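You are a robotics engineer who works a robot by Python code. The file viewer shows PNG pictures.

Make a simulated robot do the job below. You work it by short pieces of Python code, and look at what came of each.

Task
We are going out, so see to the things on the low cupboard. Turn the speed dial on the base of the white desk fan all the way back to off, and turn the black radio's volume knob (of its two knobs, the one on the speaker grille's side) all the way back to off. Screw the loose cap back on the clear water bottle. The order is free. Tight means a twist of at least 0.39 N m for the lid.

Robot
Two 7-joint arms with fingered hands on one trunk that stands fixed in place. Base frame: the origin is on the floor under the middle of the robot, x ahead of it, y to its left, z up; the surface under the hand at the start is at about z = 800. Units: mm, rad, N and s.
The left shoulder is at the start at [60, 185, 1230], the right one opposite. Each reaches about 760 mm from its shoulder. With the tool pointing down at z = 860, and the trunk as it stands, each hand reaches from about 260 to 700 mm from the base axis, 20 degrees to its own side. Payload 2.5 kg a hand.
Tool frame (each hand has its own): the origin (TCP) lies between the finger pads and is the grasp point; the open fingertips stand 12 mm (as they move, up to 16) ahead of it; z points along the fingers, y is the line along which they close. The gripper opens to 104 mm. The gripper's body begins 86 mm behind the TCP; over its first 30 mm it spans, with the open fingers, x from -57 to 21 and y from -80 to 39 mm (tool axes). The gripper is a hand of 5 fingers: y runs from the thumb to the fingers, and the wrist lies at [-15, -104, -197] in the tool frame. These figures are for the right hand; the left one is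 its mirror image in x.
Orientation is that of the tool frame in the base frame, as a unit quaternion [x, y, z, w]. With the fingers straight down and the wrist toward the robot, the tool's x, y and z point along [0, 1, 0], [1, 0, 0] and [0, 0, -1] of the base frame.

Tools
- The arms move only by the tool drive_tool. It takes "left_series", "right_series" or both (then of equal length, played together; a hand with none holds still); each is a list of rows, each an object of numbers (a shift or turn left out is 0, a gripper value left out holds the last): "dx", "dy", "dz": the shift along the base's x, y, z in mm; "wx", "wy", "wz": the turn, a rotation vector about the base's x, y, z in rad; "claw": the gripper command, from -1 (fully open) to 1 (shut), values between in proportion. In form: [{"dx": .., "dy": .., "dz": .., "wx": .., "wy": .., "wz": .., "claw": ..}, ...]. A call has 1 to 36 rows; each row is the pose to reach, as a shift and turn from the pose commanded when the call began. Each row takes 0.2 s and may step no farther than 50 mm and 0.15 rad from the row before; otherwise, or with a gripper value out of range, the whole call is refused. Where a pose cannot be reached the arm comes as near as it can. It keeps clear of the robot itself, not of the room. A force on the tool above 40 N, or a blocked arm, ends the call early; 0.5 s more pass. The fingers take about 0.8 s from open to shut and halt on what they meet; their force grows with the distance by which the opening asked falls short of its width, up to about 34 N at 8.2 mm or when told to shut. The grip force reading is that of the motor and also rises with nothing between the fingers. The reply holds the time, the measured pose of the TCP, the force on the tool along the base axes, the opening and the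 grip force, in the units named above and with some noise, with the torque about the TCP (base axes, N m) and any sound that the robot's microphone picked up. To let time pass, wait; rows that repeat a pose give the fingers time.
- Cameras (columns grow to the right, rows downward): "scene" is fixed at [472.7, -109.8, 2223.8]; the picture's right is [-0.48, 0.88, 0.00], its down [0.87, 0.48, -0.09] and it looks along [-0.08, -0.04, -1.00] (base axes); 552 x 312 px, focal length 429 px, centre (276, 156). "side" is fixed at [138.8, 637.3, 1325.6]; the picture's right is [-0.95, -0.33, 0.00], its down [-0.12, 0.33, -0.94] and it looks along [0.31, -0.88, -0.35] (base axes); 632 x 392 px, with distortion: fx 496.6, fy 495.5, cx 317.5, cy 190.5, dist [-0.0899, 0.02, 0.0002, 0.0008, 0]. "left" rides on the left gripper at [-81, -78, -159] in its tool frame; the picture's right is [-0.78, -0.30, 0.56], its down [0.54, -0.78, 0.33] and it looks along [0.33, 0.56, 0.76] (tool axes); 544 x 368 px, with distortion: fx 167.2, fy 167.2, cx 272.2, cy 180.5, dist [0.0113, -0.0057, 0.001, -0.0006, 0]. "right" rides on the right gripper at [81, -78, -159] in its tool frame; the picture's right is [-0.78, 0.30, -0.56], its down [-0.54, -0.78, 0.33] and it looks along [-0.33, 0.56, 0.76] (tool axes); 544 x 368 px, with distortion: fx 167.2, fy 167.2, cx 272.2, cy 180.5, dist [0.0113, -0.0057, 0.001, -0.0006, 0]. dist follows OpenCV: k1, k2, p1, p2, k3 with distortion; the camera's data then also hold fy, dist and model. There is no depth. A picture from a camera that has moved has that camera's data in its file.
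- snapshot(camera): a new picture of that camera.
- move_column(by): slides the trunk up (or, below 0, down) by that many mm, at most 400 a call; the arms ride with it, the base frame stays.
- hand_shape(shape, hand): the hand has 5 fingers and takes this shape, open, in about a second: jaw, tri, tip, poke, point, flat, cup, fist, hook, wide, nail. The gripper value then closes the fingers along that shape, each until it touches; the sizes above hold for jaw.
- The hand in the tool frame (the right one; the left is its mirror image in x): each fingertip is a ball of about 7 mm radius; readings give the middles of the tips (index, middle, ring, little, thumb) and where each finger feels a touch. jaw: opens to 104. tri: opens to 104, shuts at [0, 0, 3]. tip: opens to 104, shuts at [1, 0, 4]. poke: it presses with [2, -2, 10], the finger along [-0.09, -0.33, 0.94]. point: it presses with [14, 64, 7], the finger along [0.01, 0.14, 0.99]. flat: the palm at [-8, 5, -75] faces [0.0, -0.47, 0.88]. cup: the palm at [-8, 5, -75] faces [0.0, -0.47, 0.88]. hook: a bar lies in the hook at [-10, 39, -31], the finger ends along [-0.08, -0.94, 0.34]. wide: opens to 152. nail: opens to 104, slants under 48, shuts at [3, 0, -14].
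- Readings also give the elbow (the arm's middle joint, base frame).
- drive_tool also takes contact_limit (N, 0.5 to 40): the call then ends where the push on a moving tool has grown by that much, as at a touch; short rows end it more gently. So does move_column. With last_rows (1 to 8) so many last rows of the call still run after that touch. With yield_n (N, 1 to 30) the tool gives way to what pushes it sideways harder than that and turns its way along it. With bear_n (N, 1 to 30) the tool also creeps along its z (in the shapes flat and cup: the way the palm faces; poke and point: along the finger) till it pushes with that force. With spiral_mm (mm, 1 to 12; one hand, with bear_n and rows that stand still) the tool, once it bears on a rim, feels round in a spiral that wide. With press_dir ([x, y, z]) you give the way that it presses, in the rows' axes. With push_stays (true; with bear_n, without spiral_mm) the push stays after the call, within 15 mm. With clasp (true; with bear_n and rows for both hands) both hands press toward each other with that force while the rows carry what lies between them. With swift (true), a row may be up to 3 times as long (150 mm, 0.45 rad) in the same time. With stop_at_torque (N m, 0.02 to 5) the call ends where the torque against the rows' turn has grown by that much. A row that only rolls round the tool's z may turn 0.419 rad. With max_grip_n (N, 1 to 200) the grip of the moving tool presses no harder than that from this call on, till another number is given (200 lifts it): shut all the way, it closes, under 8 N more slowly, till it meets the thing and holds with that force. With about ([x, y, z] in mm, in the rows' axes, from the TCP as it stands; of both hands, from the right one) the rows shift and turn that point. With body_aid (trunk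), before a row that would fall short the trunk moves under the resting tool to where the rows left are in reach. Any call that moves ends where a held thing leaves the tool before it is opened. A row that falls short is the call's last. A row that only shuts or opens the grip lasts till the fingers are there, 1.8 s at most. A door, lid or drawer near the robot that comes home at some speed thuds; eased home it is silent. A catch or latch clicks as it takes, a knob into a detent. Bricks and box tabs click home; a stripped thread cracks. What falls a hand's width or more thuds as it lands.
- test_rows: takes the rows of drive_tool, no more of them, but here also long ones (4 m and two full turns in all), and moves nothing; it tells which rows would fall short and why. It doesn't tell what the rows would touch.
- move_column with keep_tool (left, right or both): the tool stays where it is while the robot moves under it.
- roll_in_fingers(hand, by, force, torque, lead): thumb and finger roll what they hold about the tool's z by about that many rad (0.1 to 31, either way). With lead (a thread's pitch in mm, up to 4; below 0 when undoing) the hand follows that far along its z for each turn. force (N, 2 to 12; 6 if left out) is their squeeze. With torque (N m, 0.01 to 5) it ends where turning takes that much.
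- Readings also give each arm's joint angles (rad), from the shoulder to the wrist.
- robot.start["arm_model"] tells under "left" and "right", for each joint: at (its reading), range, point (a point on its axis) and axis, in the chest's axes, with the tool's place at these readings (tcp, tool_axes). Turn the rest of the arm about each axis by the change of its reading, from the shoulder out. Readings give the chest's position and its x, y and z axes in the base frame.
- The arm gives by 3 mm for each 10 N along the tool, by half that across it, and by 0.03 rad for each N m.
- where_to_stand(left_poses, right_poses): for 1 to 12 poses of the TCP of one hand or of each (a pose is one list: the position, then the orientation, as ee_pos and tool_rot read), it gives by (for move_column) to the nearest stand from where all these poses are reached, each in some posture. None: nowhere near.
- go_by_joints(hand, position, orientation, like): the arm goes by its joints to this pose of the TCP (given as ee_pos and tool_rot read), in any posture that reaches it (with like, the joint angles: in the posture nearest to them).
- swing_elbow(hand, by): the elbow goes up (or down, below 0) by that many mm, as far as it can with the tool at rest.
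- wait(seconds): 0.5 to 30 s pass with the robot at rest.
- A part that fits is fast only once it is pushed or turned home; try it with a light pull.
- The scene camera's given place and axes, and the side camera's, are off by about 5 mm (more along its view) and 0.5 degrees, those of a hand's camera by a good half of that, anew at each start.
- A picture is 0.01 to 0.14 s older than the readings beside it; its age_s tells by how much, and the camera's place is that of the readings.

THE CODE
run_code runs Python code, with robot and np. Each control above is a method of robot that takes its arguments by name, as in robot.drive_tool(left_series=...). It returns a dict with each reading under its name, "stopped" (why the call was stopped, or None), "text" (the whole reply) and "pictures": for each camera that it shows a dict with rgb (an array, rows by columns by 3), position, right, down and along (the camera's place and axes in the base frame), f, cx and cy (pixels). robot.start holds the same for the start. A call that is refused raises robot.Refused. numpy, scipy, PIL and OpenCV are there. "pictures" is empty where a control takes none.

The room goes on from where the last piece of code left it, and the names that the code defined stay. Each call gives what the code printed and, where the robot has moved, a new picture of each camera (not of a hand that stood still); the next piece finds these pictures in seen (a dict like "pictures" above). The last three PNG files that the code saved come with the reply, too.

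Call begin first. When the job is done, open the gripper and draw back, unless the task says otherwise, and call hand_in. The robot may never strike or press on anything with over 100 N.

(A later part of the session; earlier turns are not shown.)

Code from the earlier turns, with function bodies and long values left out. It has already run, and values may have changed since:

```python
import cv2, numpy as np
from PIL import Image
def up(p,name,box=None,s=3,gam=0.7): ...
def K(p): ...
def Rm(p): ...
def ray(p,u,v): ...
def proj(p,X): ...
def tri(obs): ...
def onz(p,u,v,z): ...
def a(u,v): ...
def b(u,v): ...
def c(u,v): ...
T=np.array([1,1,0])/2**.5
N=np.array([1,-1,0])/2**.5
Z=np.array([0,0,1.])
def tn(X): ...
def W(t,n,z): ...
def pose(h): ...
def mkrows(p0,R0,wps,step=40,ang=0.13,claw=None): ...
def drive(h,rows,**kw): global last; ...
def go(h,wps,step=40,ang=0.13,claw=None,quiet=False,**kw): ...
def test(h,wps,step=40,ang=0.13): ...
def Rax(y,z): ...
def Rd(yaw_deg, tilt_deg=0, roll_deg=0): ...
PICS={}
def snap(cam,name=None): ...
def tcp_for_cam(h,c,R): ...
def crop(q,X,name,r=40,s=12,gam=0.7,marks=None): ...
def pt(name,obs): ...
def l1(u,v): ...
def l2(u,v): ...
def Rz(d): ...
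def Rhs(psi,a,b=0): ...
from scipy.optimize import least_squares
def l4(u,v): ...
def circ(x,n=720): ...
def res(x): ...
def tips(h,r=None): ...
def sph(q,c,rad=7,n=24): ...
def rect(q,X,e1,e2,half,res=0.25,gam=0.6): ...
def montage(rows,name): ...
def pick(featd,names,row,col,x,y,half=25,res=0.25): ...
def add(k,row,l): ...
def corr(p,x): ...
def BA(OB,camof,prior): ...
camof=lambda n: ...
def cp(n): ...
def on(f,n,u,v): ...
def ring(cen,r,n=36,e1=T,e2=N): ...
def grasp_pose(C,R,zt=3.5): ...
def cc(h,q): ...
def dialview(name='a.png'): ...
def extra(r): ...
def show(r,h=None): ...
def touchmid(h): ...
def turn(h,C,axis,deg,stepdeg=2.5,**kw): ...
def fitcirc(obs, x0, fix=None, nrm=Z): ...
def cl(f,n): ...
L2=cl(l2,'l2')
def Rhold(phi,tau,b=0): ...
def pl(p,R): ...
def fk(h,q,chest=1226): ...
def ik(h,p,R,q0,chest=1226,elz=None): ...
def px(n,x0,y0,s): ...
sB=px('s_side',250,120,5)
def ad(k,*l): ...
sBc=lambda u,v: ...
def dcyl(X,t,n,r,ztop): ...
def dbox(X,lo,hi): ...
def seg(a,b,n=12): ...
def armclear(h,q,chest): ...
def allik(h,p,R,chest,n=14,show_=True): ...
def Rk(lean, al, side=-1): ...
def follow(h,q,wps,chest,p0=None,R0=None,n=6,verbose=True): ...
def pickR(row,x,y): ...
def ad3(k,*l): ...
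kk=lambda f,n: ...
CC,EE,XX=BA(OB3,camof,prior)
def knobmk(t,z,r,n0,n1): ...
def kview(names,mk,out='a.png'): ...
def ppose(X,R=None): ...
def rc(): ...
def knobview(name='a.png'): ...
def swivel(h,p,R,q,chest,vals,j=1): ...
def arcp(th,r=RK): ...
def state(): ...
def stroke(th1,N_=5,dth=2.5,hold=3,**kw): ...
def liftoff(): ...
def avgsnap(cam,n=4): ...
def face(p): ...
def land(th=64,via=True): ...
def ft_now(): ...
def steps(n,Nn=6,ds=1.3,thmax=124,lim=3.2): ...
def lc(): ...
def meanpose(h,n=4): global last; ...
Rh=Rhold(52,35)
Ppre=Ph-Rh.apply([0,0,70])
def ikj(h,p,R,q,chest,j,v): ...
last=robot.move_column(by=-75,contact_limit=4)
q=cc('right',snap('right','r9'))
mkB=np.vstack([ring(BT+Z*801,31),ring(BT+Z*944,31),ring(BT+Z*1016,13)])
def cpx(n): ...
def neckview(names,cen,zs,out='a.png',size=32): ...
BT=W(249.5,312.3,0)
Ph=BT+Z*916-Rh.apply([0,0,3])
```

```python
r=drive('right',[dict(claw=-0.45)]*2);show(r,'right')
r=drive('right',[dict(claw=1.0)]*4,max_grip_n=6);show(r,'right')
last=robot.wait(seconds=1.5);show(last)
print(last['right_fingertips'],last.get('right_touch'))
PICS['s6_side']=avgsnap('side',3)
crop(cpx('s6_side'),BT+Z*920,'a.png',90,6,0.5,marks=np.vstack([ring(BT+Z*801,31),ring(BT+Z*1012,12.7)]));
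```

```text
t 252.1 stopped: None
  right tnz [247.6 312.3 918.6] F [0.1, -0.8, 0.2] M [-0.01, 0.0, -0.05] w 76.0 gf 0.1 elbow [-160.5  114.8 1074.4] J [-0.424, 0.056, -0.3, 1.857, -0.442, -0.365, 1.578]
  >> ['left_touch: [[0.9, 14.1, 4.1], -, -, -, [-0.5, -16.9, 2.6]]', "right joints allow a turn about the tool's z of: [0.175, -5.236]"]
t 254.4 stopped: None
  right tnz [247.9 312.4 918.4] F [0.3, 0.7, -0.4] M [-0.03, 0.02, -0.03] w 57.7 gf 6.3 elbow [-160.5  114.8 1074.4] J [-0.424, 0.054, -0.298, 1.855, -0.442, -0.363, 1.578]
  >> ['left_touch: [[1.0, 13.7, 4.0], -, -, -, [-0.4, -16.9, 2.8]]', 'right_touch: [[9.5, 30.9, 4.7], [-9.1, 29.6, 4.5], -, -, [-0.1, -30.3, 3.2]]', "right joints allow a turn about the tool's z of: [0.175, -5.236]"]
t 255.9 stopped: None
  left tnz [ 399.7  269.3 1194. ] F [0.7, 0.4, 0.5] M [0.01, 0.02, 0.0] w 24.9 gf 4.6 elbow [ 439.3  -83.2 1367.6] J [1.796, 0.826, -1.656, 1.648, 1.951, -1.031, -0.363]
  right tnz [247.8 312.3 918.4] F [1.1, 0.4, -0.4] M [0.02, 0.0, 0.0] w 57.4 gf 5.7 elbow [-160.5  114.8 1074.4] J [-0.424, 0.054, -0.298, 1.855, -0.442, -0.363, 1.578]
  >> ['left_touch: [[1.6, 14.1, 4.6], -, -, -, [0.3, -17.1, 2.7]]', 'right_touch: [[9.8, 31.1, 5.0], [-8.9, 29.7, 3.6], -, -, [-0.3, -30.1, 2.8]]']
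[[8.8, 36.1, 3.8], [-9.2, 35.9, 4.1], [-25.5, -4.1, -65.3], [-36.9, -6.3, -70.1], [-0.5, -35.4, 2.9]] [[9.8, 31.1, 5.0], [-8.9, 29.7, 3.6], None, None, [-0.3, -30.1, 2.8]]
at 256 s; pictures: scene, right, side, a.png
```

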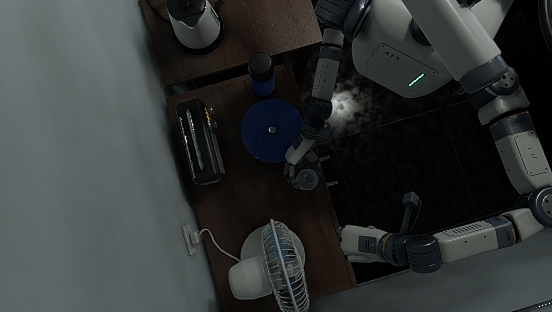

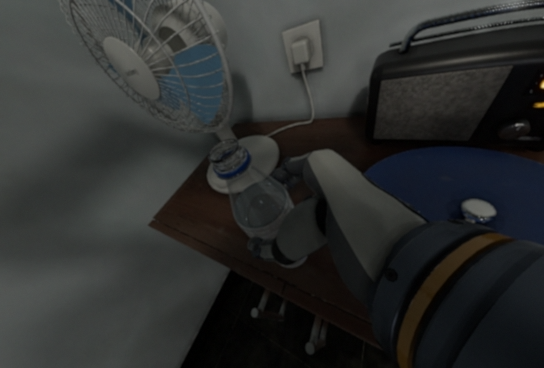

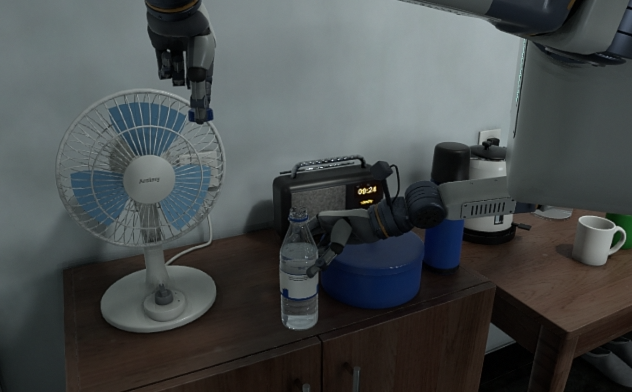

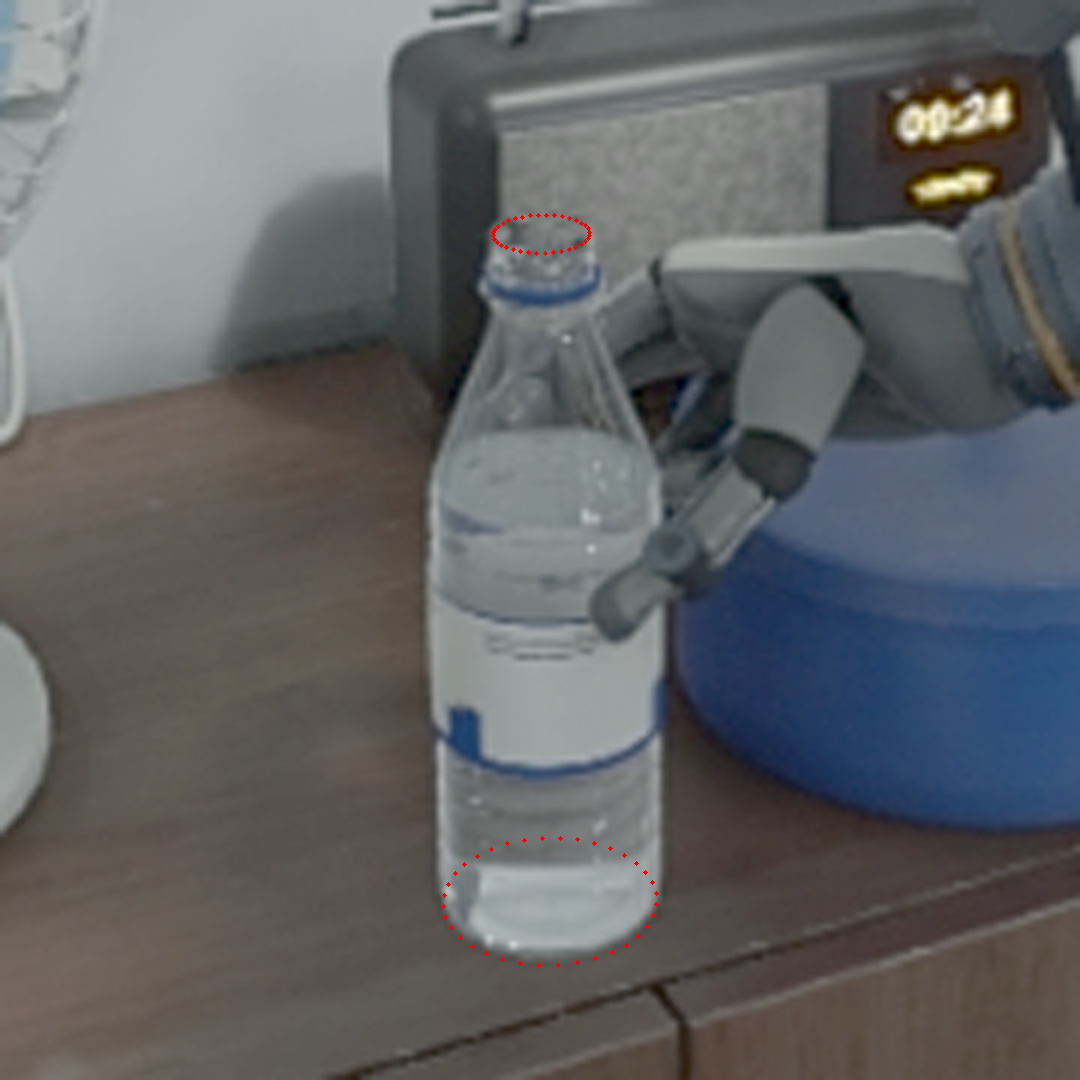

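```python
r=drive('right',[dict(claw=1.0)]*4,max_grip_n=20);show(r,'right')
r=drive('left',[dict(claw=1.0)]*4,max_grip_n=13);show(r,'left')
Rc=Rd(-50)
capoff=np.array([0.3,-1.4,0])
wps=[(W(300,295,1110),Rc),(BT+Z*1065-Rc.apply(capoff),Rc)]
test('left',wps+[(BT+Z*1010,Rc),(BT+Z*1010,Rd(-110))])
go('left',wps,step=20);show(last,'right');print(last['chest position'])
meanpose('left',2)
go('left',[(BT+Z*1034-Rc.apply(capoff),Rc)],step=6,contact_limit=3)
p,R=meanpose('left',4);print(tn(p),np.degrees((R*Rc.inv()).as_rotvec()),last['left_touch'])
def capview(tag,out='a.png'):
    p,R=pose('left')
    PICS['l'+tag]=avgsnap('left',3);PICS['r'+tag]=avgsnap('right',3);PICS['s'+tag+'_side']=avgsnap('side',3)
    mk=np.vstack([ring(BT+Z*1012,12.7,30),ring(BT+Z*996,15.7,30)]+[ring(p+R.apply(capoff+[0,0,zz]),15.3,30,R.apply([1,0,0]),R.apply([0,1,0])) for zz in (11.5,-2.5)])
    rows=[[],[]]
    for n in ['l'+tag,'r'+tag,'s'+tag+'_side']:
        q=cpx(n);cen=BT+Z*1015;u=proj(q,[cen,cen+36*q['right']]);rr=int(np.linalg.norm(u[1]-u[0]))
        for j,m in enumerate((None,mk)):
            im=crop(q,cen,None,rr,int(np.ceil(290/rr)),0.5,marks=m).im
            rows[j].append(cv2.resize(im,(580,580),interpolation=cv2.INTER_AREA))
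    Image.fromarray(np.vstack([np.hstack(x) for x in rows])).save(out)
capview('20')
```

```text
t 256.8 stopped: None
  right tnz [247.8 312.4 918.2] F [0.7, 0.1, 0.7] M [0.0, -0.01, 0.0] w 52.3 gf 20.1 elbow [-160.5  114.8 1074.4] J [-0.424, 0.054, -0.298, 1.855, -0.442, -0.363, 1.578]
  >> ['left_touch: [[0.5, 14.3, 3.8], -, -, -, [-0.3, -17.0, 3.0]]', 'right_touch: [[8.3, 30.2, 5.1], [-8.5, 29.9, 4.2], -, -, [-0.3, -30.7, 3.0]]', "right joints allow a turn about the tool's z of: [0.175, -5.236]"]
t 257.7 stopped: None
  left tnz [ 399.8  269.4 1194. ] F [-0.2, -1.1, 1.3] M [-0.01, 0.02, 0.02] w 23.7 gf 5.7 elbow [ 439.3  -83.2 1367.6] J [1.796, 0.826, -1.656, 1.648, 1.951, -1.031, -0.363]
  >> ['left_touch: [[1.1, 13.7, 3.8], -, -, -, [0.7, -17.1, 2.7]]', 'right_touch: [[8.3, 29.3, 3.6], [-8.8, 30.4, 3.8], -, -, [0.0, -30.4, 3.2]]', "left joints allow a turn about the tool's z of: [1.396, -3.491]"]
every row is in reach
left fingertips at the last pose, as now bent (base frame): [[391.0, -61.0, 1006.0], [406.0, -44.0, 1068.0], [422.0, -49.0, 1075.0], [434.0, -51.0, 1080.0], [405.0, -23.0, 1007.0]]
t 260.4 stopped: None
  left tnz [ 248.8  313.4 1064.9] F [0.2, 0.0, 0.0] M [0.02, 0.0, 0.03] w 23.7 gf 5.9 elbow [ 424.4   13.2 1333.3] J [1.628, 0.48, -1.871, 1.995, 0.993, -0.827, 0.901]
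  >> ['left_touch: [[1.1, 14.5, 4.4], -, -, -, [0.0, -17.1, 3.3]]', 'right_touch: [[7.9, 30.6, 3.8], [-7.5, 29.9, 3.8], -, -, [0.5, -30.5, 2.6]]', "left joints allow a turn about the tool's z of: [0.349, -2.618]"]
t 260.4 stopped: None
  right tnz [247.8 312.3 918.3] F [0.3, 0.0, 0.2] M [-0.01, 0.03, 0.02] w 51.8 gf 19.9 elbow [-162.9  114.1 1074. ] J [-0.424, 0.059, -0.304, 1.869, -0.436, -0.377, 1.576]
  >> ['left_touch: [[1.1, 14.5, 4.4], -, -, -, [0.0, -17.1, 3.3]]', 'right_touch: [[7.9, 30.6, 3.8], [-7.5, 29.9, 3.8], -, -, [0.5, -30.5, 2.6]]', "left joints allow a turn about the tool's z of: [0.349, -2.618]"]
[0.2, -0.9, 1324.7]
t 263.0 stopped: None
  left tnz [ 250.   313.4 1033.3] F [-0.6, -0.2, -0.7] M [0.0, -0.02, 0.01] w 23.6 gf 5.9 elbow [ 424.7   16.5 1314.7] J [1.564, 0.466, -1.916, 1.958, 0.892, -0.784, 0.937]
  >> ['left_touch: [[1.9, 13.8, 4.0], -, -, -, [0.6, -16.7, 2.6]]', 'right_touch: [[9.0, 30.4, 4.3], [-8.9, 29.8, 4.6], -, -, [-0.5, -29.9, 3.4]]', "left joints allow a turn about the tool's z of: [0.349, -2.443]"]
[ 250.   313.3 1033.5] [-0.   0.  -0.1] [[1.2, 14.3, 4.4], None, None, None, [1.7, -16.7, 2.4]]
at 265 s; pictures: scene, right, left, side, a.png
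```

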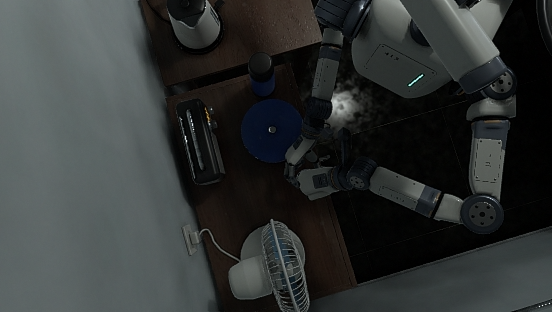

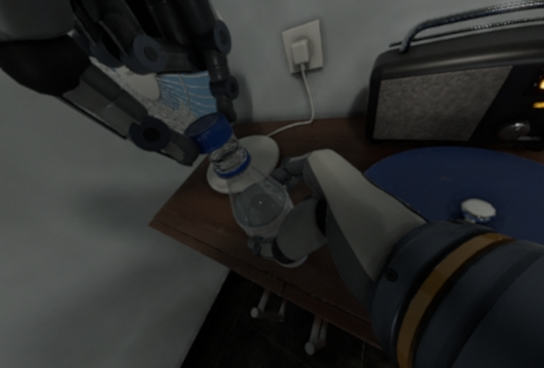

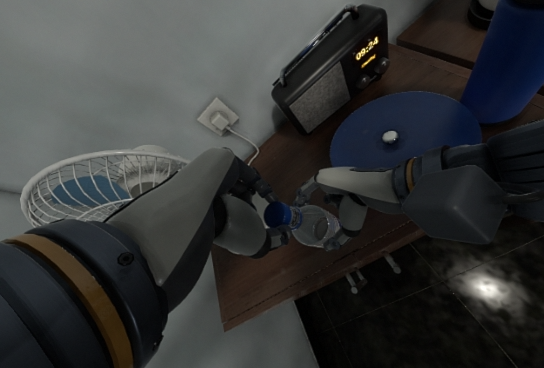

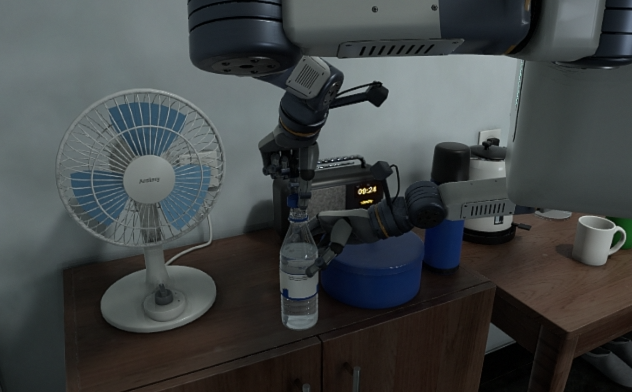

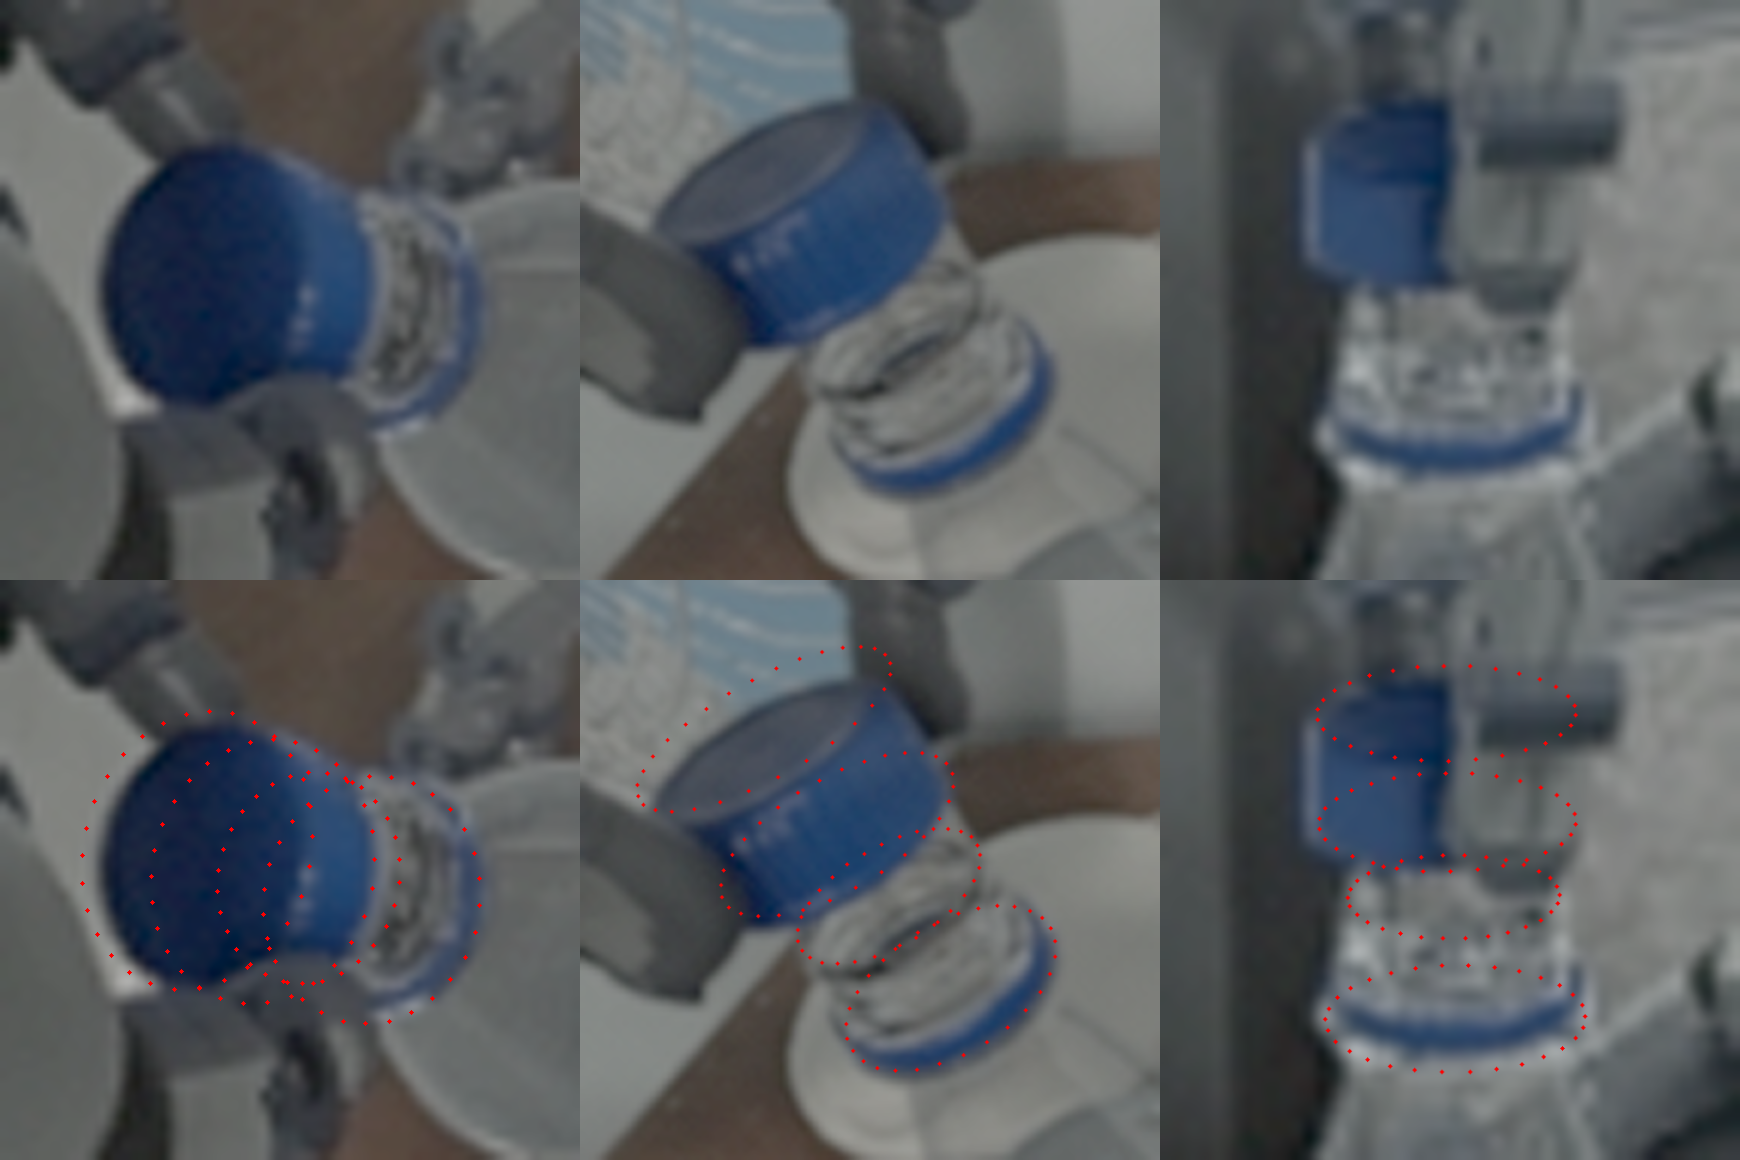

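```python
def panel(n):
    q=cpx(n);cen=BT+Z*1015;u=proj(q,[cen,cen+36*q['right']]);rr=int(np.linalg.norm(u[1]-u[0]))
    s_=int(np.ceil(290/rr));f=crop(q,cen,None,rr,s_,0.5);k=2*rr*s_/580
    return lambda U,V:f((U%580+.5)*k-.5,(V+.5)*k-.5)
pl_,pr_,ps_=panel('l20'),panel('r20'),panel('s20_side')
sil=[pl_(*x) for x in [(103,290),(112,225),(150,170),(215,143),(280,155),(345,200),(370,260),(373,310),(360,365),(190,408),(140,385),(110,340)]]+\
    [pr_(*x) for x in [(658,215),(690,165),(760,122),(850,101),(890,112),(925,165),(947,210),(930,255),(880,300),(820,335),(765,346)]]+\
    [ps_(*x) for x in [(1304,150),(1304,250),(1400,103),(1350,280),(1420,290)]]
def sdf(X,c,ax,r,h,rr=1.2):
    d=X-c;z=d@ax;rad=np.linalg.norm(d-np.outer(z,ax),axis=1);a_=rad-r+rr;b_=np.abs(z)-h/2+rr
    return np.minimum(np.maximum(a_,b_),0)+np.hypot(np.maximum(a_,0),np.maximum(b_,0))-rr
def fitcap(sil,c0,r0=15.2,h0=13.):
    rays=[ray(*o) for o in sil]
    def res(x):
        c_=c0+x[:3];ax=Z+T*np.radians(x[3])+N*np.radians(x[4]);ax/=np.linalg.norm(ax);o=[]
        for oo,r_ in rays:
            s0=(c_-oo)@r_;X=oo+np.outer(s0+np.linspace(-25,25,501),r_);o.append(sdf(X,c_,ax,x[5],x[6]).min())
        return o+[(x[5]-r0)*.3,(x[6]-h0)*.2]
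    s=least_squares(res,[0,0,0,0,0,r0,h0],diff_step=None,x_scale=1)
    print('off',tn(s.x[:3]),'centre',tn(c0+s.x[:3]),'tilt t,n',s.x[3:5],'r,h',s.x[5:],'res',s.fun);return s.x
fitcap(sil,BT+Z*1028)
g13=crop(cc('left',PICS['l13']),W(318.4,328.3,810),None,45,11)
sil0=[g13(*x) for x in [(357,520),(375,430),(430,365),(510,342),(590,375),(650,430),(668,500),(645,580),(590,645),(510,665),(420,640),(370,585)]]
sil0+=[(cpx('s_side'),*sB(*x)[1]) for x in [(0,1000),(45,972),(88,1000),(90,1030),(45,1056)]]
sil0+=[L2(*x) for x in [(795,635),(850,592),(908,625),(890,668),(845,683),(805,668)]]
fitcap(sil0,W(318.4,328.3,807))
```

```text
off [ 1.5 -0.5 -1. ] centre [ 251.   311.8 1027. ] tilt t,n [-3.1 -0.5] r,h [15.2 12.4] res [-0.9 -0.1  0.3  0.1  0.4  0.3 -0.   0.3  0.9 -0.8 -0.7 -0.8 -0.1  0.3
 -0.1 -0.7 -0.9 -0.6 -0.4 -0.4 -0.4  0.2  0.5  1.6  1.2  1.4  0.  -0.8
  0.  -0.1]
off [0.2 0.7 1. ] centre [318.6 329.  808. ] tilt t,n [ 0.6 -0.3] r,h [15.5 13.1] res [-0.1 -0.   0.1  0.2 -0.1  0.   0.1 -0.4 -0.1  0.4  0.3  0.2 -0.8  0.
 -0.2  0.4  0.2  0.2  0.2 -0.  -0.2 -0.  -0.   0.1  0. ]
at 265 s; pictures: none, as the robot has not moved
```

```python
def nudge(h,d,n=1,hold=1,**kw):
    rows=[dict(dx=float(d[0]*i/n),dy=float(d[1]*i/n),dz=float(d[2]*i/n)) for i in range(1,n+1)]
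    r=drive(h,rows+[rows[-1]]*hold,**kw);return r
nudge('left',W(-0.9,0.3,-5),3,2)
r=nudge('left',W(0,0,-17),28,0,contact_limit=3);show(r)
p,R=meanpose('left',3);print(tn(p),last['left_mean force'] if 'left_mean force' in last else last['left_force'],last['right_force'])
capoff=np.array([1.5,-1.6,0])
capview('21')
```

```text
t 271.2 stopped: stopped in row 23 (left hand): the force on the tool changed by as much as was asked; the commanded pose now lies on the row's line, as far along as the tool got
  left tnz [ 248.3  314.9 1017.8] F [0.3, -0.8, 1.0] M [-0.01, 0.0, 0.02] w 23.7 gf 10.0 elbow [ 421.3   17.7 1302.7] J [1.518, 0.456, -1.923, 1.936, 0.84, -0.773, 0.949]
  right tnz [247.8 312.1 918.5] F [1.0, 0.4, 0.0] M [-0.02, -0.05, 0.0] w 51.8 gf 20.4 elbow [-162.3  114.1 1072.1] J [-0.426, 0.059, -0.304, 1.873, -0.438, -0.379, 1.574]
  >> ['left_touch: [[-0.4, 14.4, 3.4], -, -, -, [0.2, -17.7, 3.1]]', 'right_touch: [[7.8, 29.3, 4.4], [-9.4, 29.7, 4.6], -, -, [0.1, -29.9, 3.5]]', "left joints allow a turn about the tool's z of: [0.349, -2.618]", "stopped in row 23 (left hand): the force on the tool changed by as much as was asked; the commanded pose now lies on the row's line, as far along as the tool got"]
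[ 248.1  314.8 1017.9] [-0.14, -0.91, 0.99] [-0.6, -0.5, -0.3]
at 273 s; pictures: scene, left, side, a.png
```

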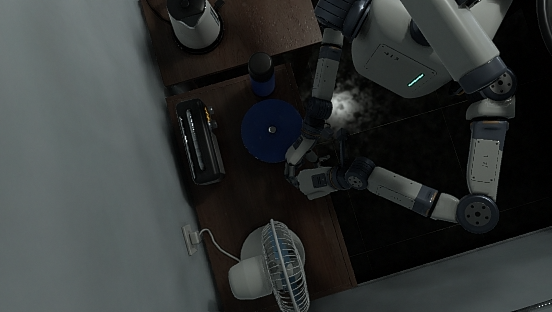

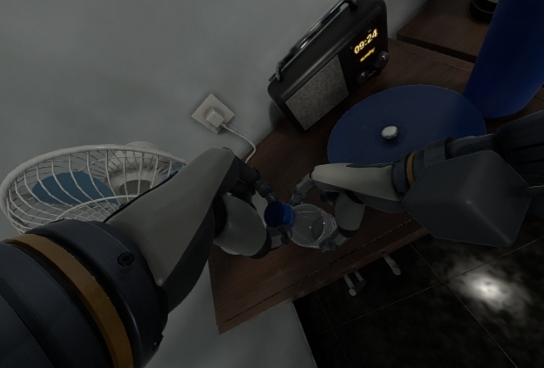

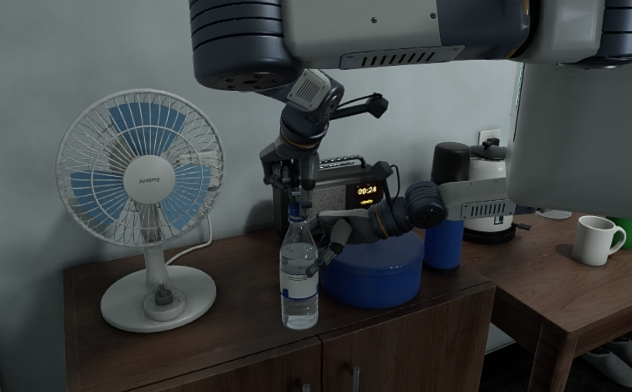

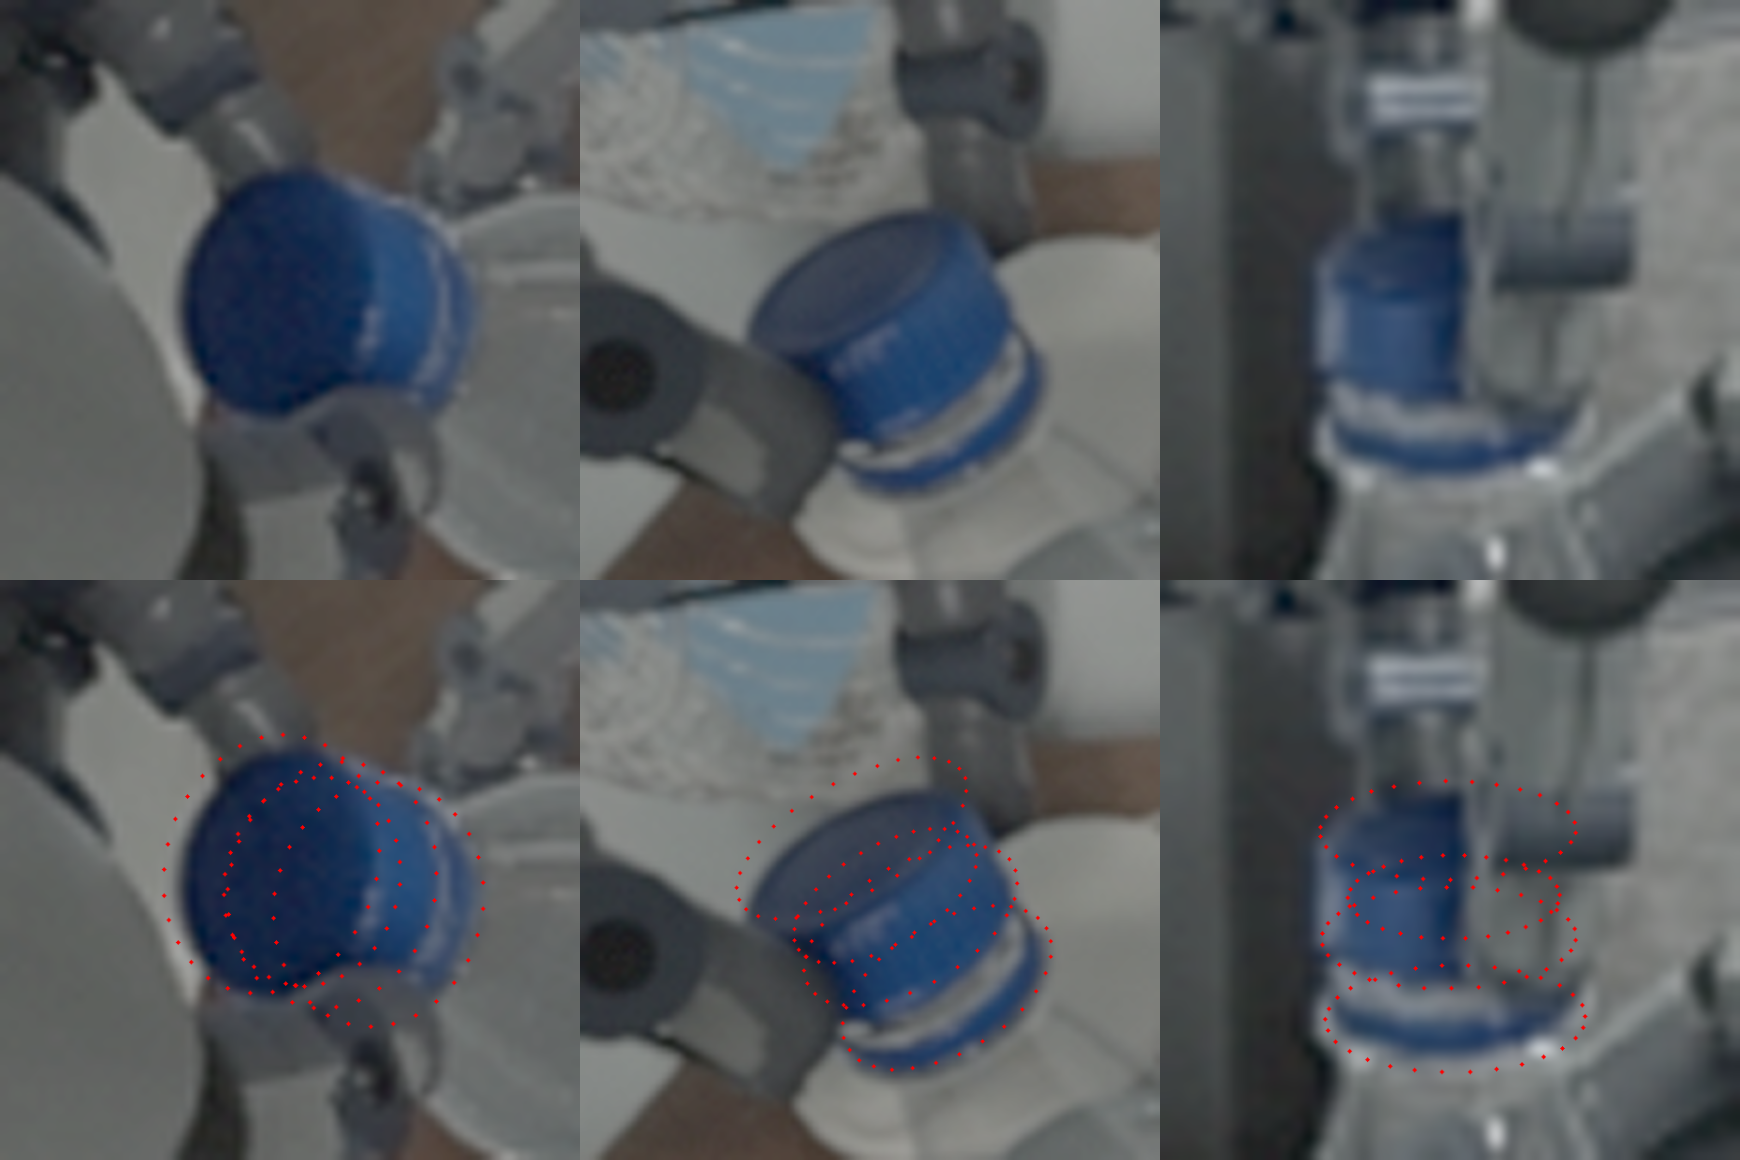

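```python
def capstate(n=3):
    p,R=meanpose('left',n)
    print('  tcp',tn(p),'yaw %.1f'%np.degrees(np.arctan2(*R.apply([0,1,0])[[1,0]])),'tips',last['left_fingertips'][[0,4]].ravel(),'F',last['left_force'],'M',last['left_moment'],'gf',last['left_grasp_force'],'| R F',last['right_force'],'M',last['right_moment'],'gf',last['right_grasp_force'])
C=touchmid('left');print(tn(C))
p,R=pose('left')
rows=[dict(wz=-np.radians(a_)) for a_ in np.linspace(0,45,16)]
print(robot.test_rows(left_series=rows)['text'])
r=drive('left',[dict(wz=0.)]*3+rows,about=[float(x) for x in C-p],bear_n=3,stop_at_torque=0.25);show(r)
capstate()
capoff=np.array([1.0,-1.6,0])
capview('22')
```

```text
[[0.1, 13.7, 4.4], None, None, None, [0.0, -17.0, 2.4]]
[ 248.3  313.1 1014.5]
every row is in reach
left fingertips at the last pose, as now bent (base frame): [[396.0, -64.0, 1013.0], [406.0, -44.0, 1075.0], [423.0, -44.0, 1082.0], [435.0, -44.0, 1088.0], [399.0, -23.0, 1014.0]]
t 276.9 stopped: None
  left tnz [ 247.   313.5 1016.3] F [-0.9, 1.2, 3.1] M [0.01, -0.03, 0.02] w 23.5 gf 13.0 elbow [ 417.3   25.4 1299.4] J [1.491, 0.428, -1.862, 1.607, 1.899, -0.695, -0.7]
  right tnz [248.1 314.1 917.8] F [0.3, -1.9, -0.3] M [0.01, 0.05, -0.05] w 51.2 gf 20.0 elbow [-162.3  114.1 1072.1] J [-0.426, 0.059, -0.304, 1.874, -0.436, -0.382, 1.574]
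  >> ['left_touch: [[-0.3, 14.1, 4.3], -, -, -, [-1.7, -16.3, 3.6]]', 'right_touch: [[8.5, 29.9, 3.6], [-8.2, 29.3, 4.0], -, -, [0.2, -29.9, 3.2]]', "left joints allow a turn about the tool's z of: [2.269, -0.175]"]
  tcp [ 246.9  313.4 1016.3] yaw -94.8 tips [ -0.2  18.1   4.2  -0.8 -22.3   2.1] F [-1.4, 1.2, 2.5] M [0.0, -0.01, 0.03] gf 13.3 | R F [0.9, -2.7, 0.5] M [0.0, 0.06, -0.04] gf 19.9
at 278 s; pictures: scene, left, side, a.png
```

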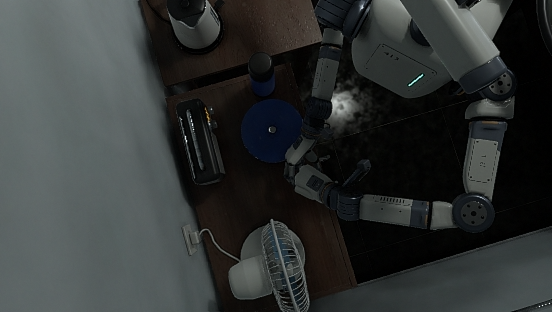

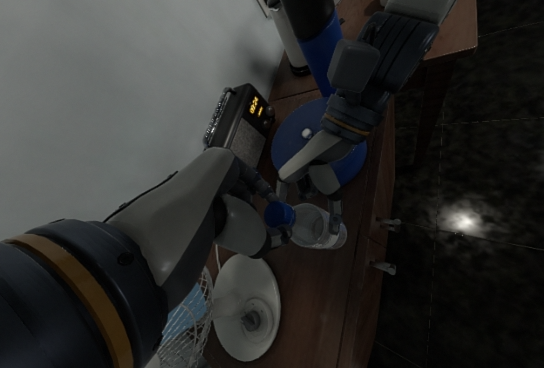

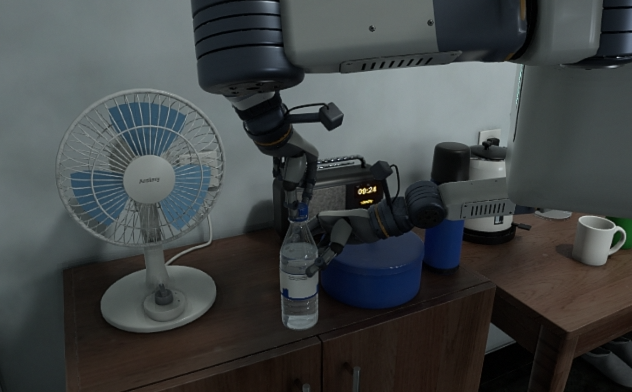

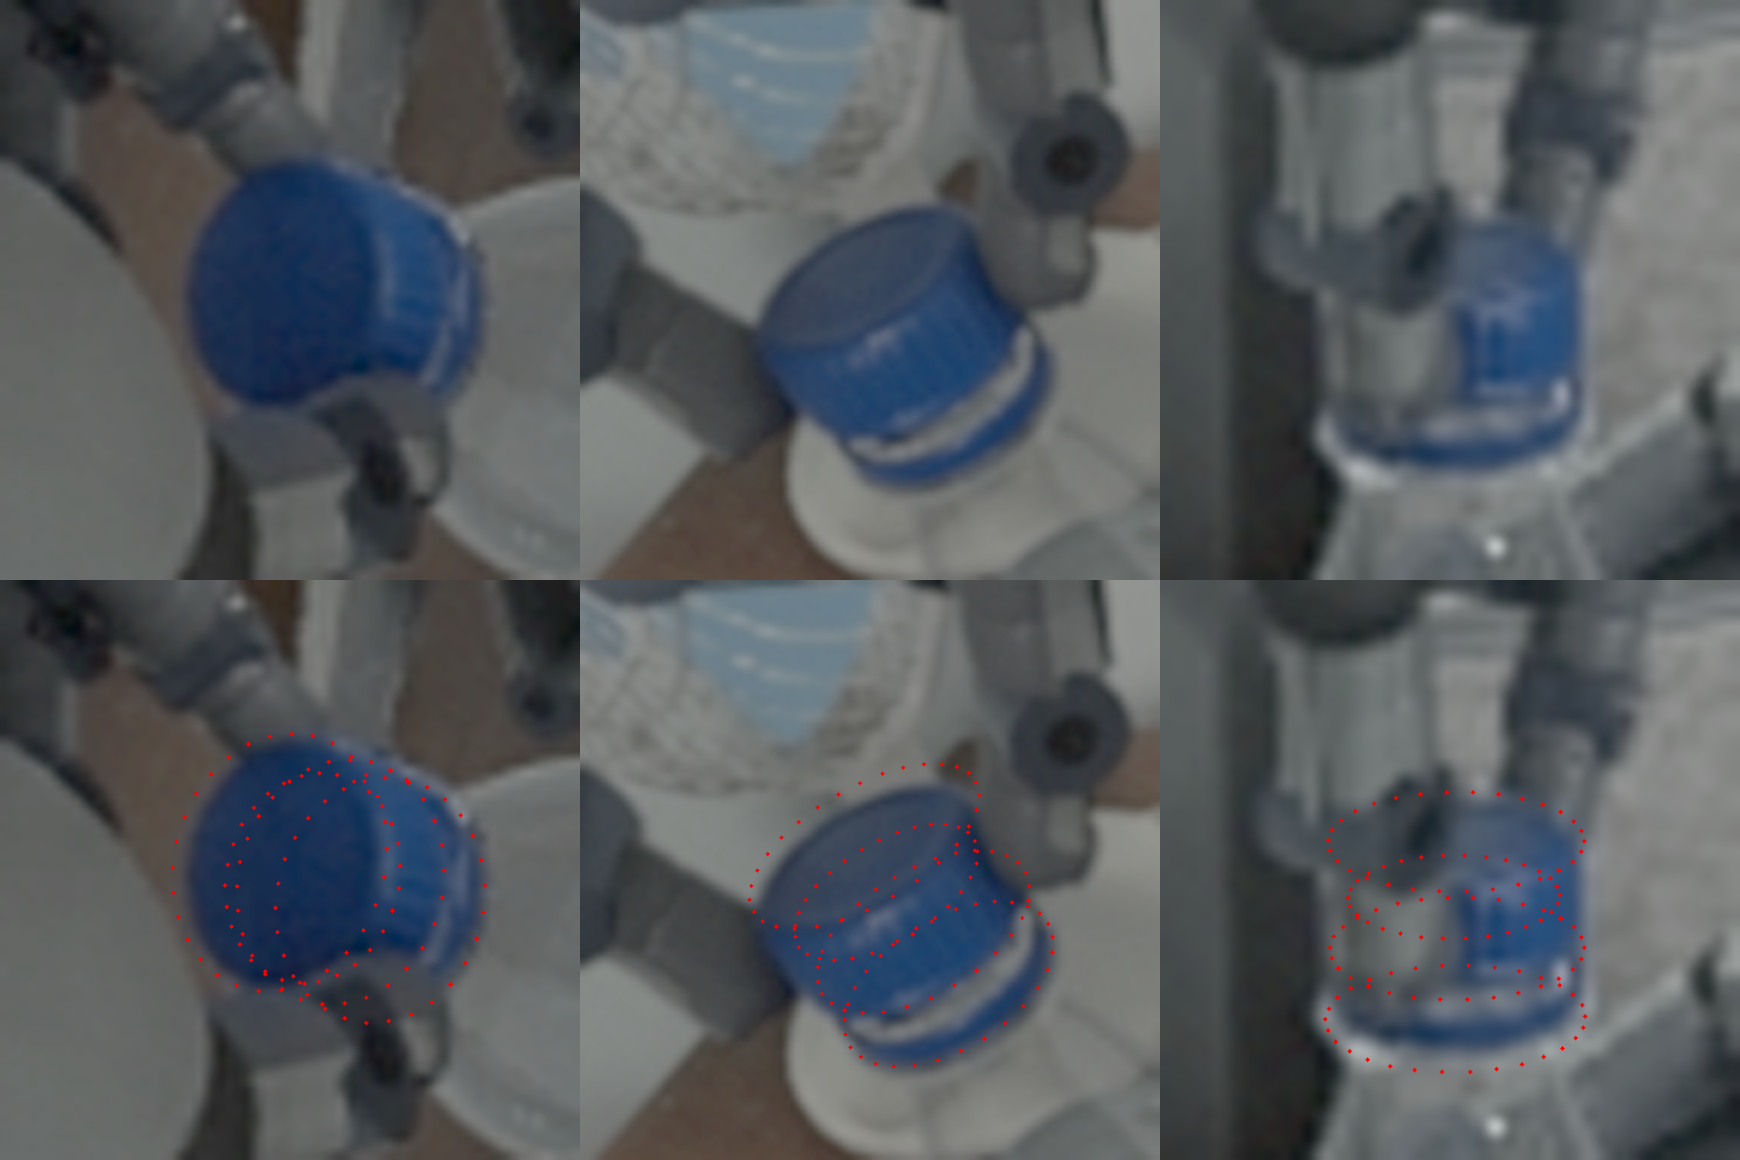

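```python
r=robot.roll_in_fingers(hand='left',by=3.1,force=8,torque=0.15,lead=3.0);last=r;show(r)
capstate(2)
capview('23')
```

```text
t 301.3 stopped: the twist at the wrist rose to the torque asked for
  left tnz [ 247.8  312.5 1014.8] F [0.5, -0.1, 1.0] M [0.0, 0.0, -0.02] w 46.4 gf 0.0 elbow [ 418.3   20.3 1292.7] J [1.464, 0.431, -1.834, 1.597, 1.883, -0.714, -0.714]
  right tnz [247.6 314.  917.9] F [0.2, 0.4, 0.0] M [0.0, -0.01, -0.02] w 49.9 gf 20.1 elbow [-162.6  113.  1072.7] J [-0.429, 0.054, -0.3, 1.874, -0.442, -0.377, 1.574]
  >> ['right_touch: [[9.1, 30.0, 4.1], [-8.6, 29.2, 3.7], -, -, [0.2, -30.4, 3.0]]', 'fingers rolled: 2.915', 'strokes: 6', 'stopped: the twist at the wrist rose to the torque asked for']
  tcp [ 248.1  312.5 1014.9] yaw -95.4 tips [  0.   30.1   4.2   0.  -30.9   2.2] F [0.0, 0.4, -0.2] M [0.0, -0.03, 0.0] gf 0.0 | R F [0.5, 0.8, 0.2] M [-0.01, 0.0, 0.0] gf 20.4
at 302 s; pictures: scene, left, side, a.png
```

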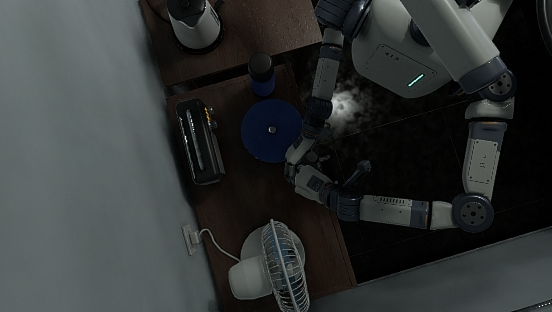

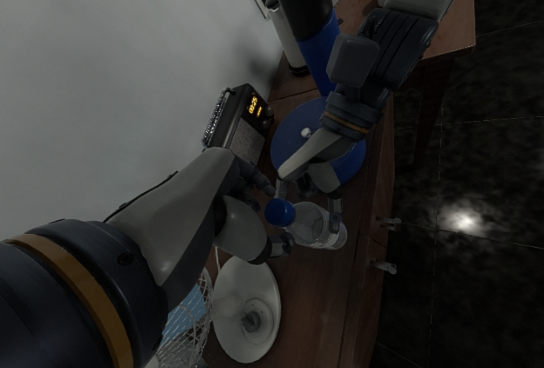

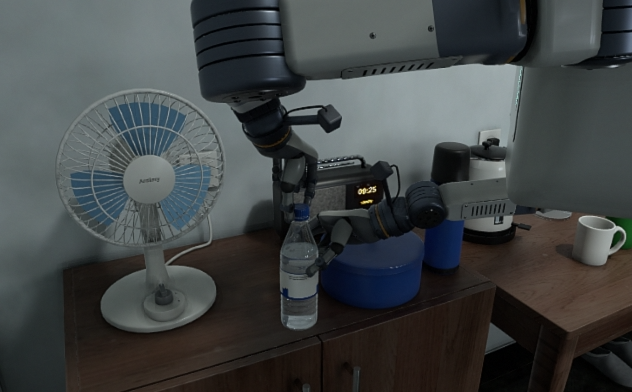

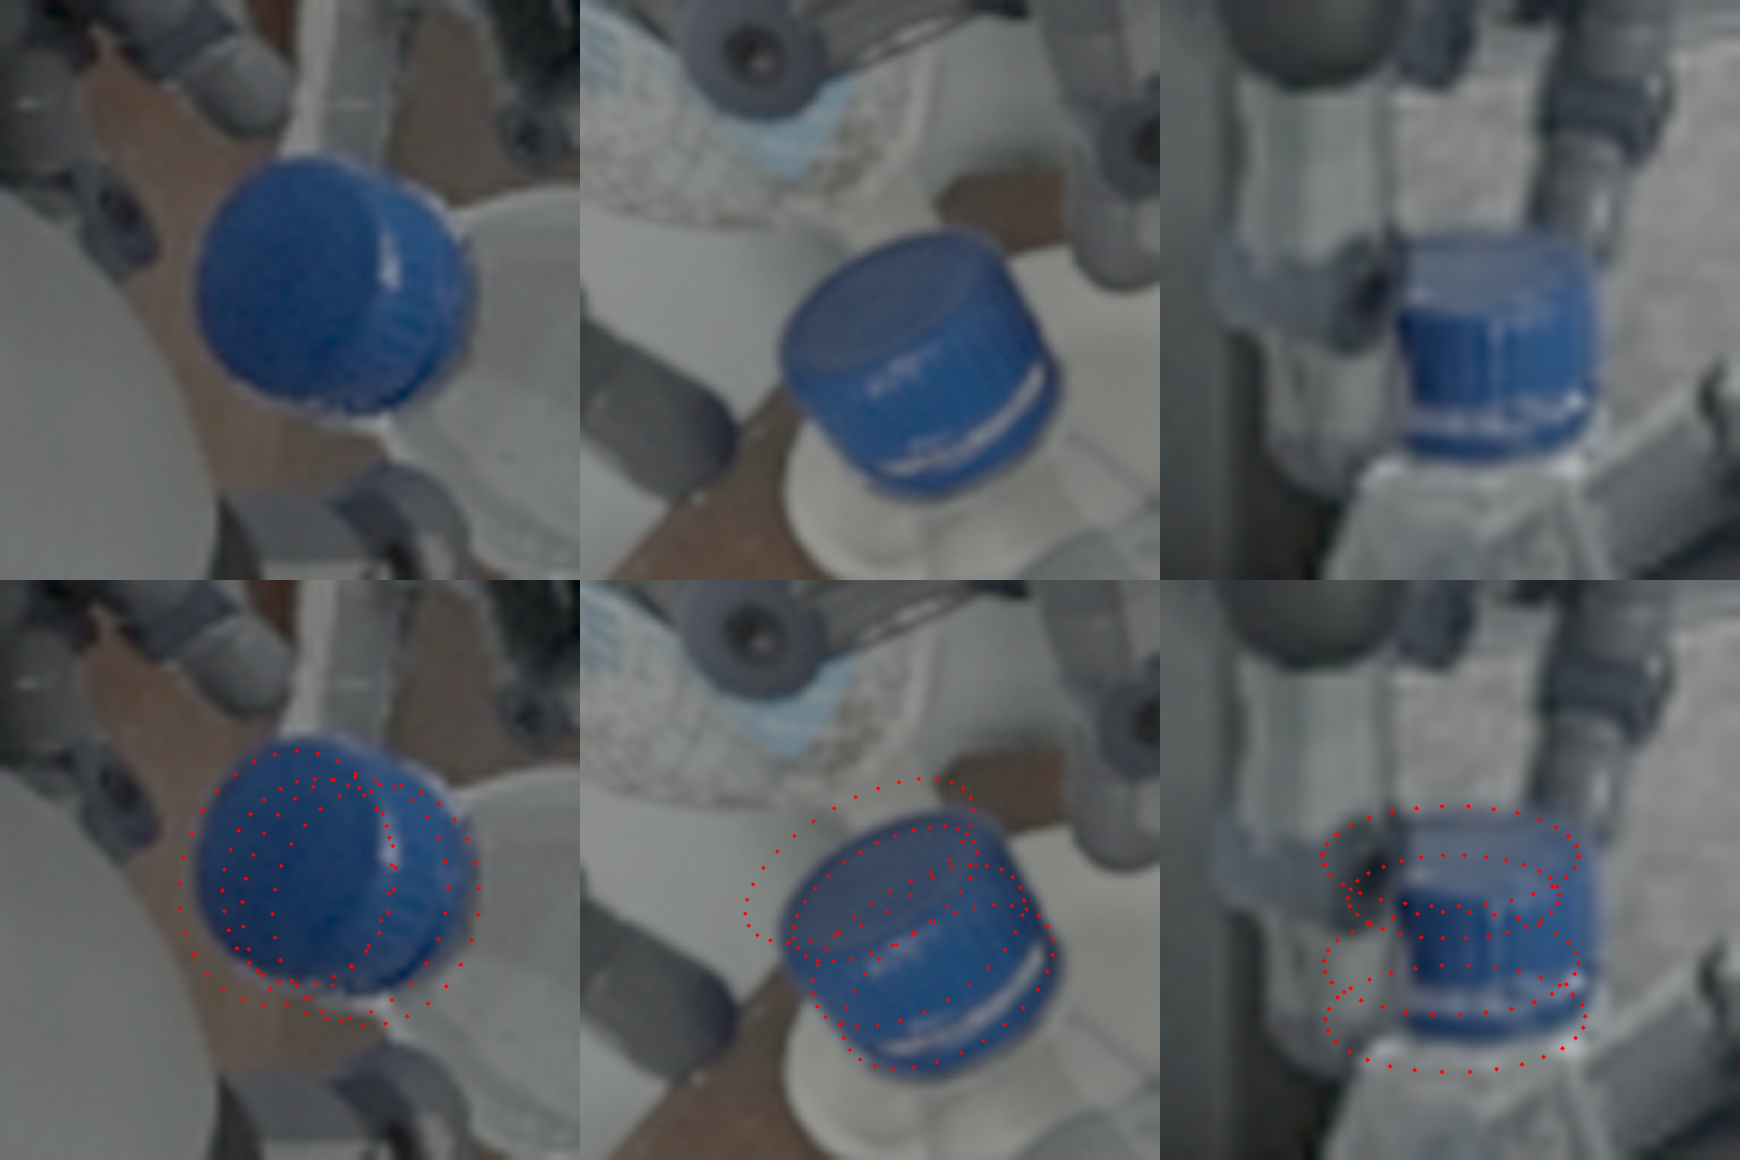

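```python
pl_,pr_,ps_=panel('l23'),panel('r23'),panel('s23_side')
sil=[pl_(*x) for x in [(195,290),(205,225),(250,175),(310,157),(370,172),(240,375),(300,403),(210,340)]]+\
    [pr_(*x) for x in [(782,350),(800,305),(860,255),(950,229),(995,242),(1025,300),(805,410),(835,450)]]+\
    [ps_(*x) for x in [(1597,290),(1597,370),(1490,232),(1560,242)]]
x=fitcap(sil,BT+Z*1009,15.4,13.)
CC0=BT+Z*1009+x[:3]
p,R=pose('left')
drive('left',[dict(claw=0.0)]*2)
Rc=Rd(-55)
go('left',[(np.r_[CC0[:2],CC0[2]+3.6]-Rc.apply([0,-0.5,0]),Rc)],step=3,ang=0.08,contact_limit=3)
capstate(3)
capoff=np.array([0,0,-1.])
capview('24')
```

```text
off [-2.5 -0.8 -0.3] centre [ 247.   311.5 1008.7] tilt t,n [ 5.8 -2.3] r,h [15.1 14.2] res [ 1.   1.4  0.7  0.2 -0.2 -0.6 -0.7  0.2 -0.9 -0.3 -0.8 -1.6  0.4 -0.6
  0.6  1.4 -0.1 -0.9  0.1  0.3 -0.1  0.2]
t 305.3 stopped: None
  left tnz [ 247.9  312.  1012.3] F [0.0, -0.1, 0.6] M [-0.02, -0.01, -0.02] w 51.2 gf 0.1 elbow [ 422.6   11.4 1301.6] J [1.511, 0.468, -1.93, 1.918, 0.883, -0.71, 0.833]
  >> ['right_touch: [[9.5, 29.9, 4.7], [-8.2, 29.4, 4.5], -, -, [-0.6, -29.4, 3.6]]', "left joints allow a turn about the tool's z of: [0.175, -2.618]"]
  tcp [ 247.9  311.8 1012.1] yaw -54.8 tips [  0.6  32.8   3.8  -0.2 -33.8   3.2] F [0.5, 0.3, -1.1] M [0.0, 0.03, 0.02] gf 0.2 | R F [-0.4, 0.7, -0.8] M [0.0, 0.02, -0.03] gf 20.4
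at 307 s; pictures: scene, left, side, a.png
```

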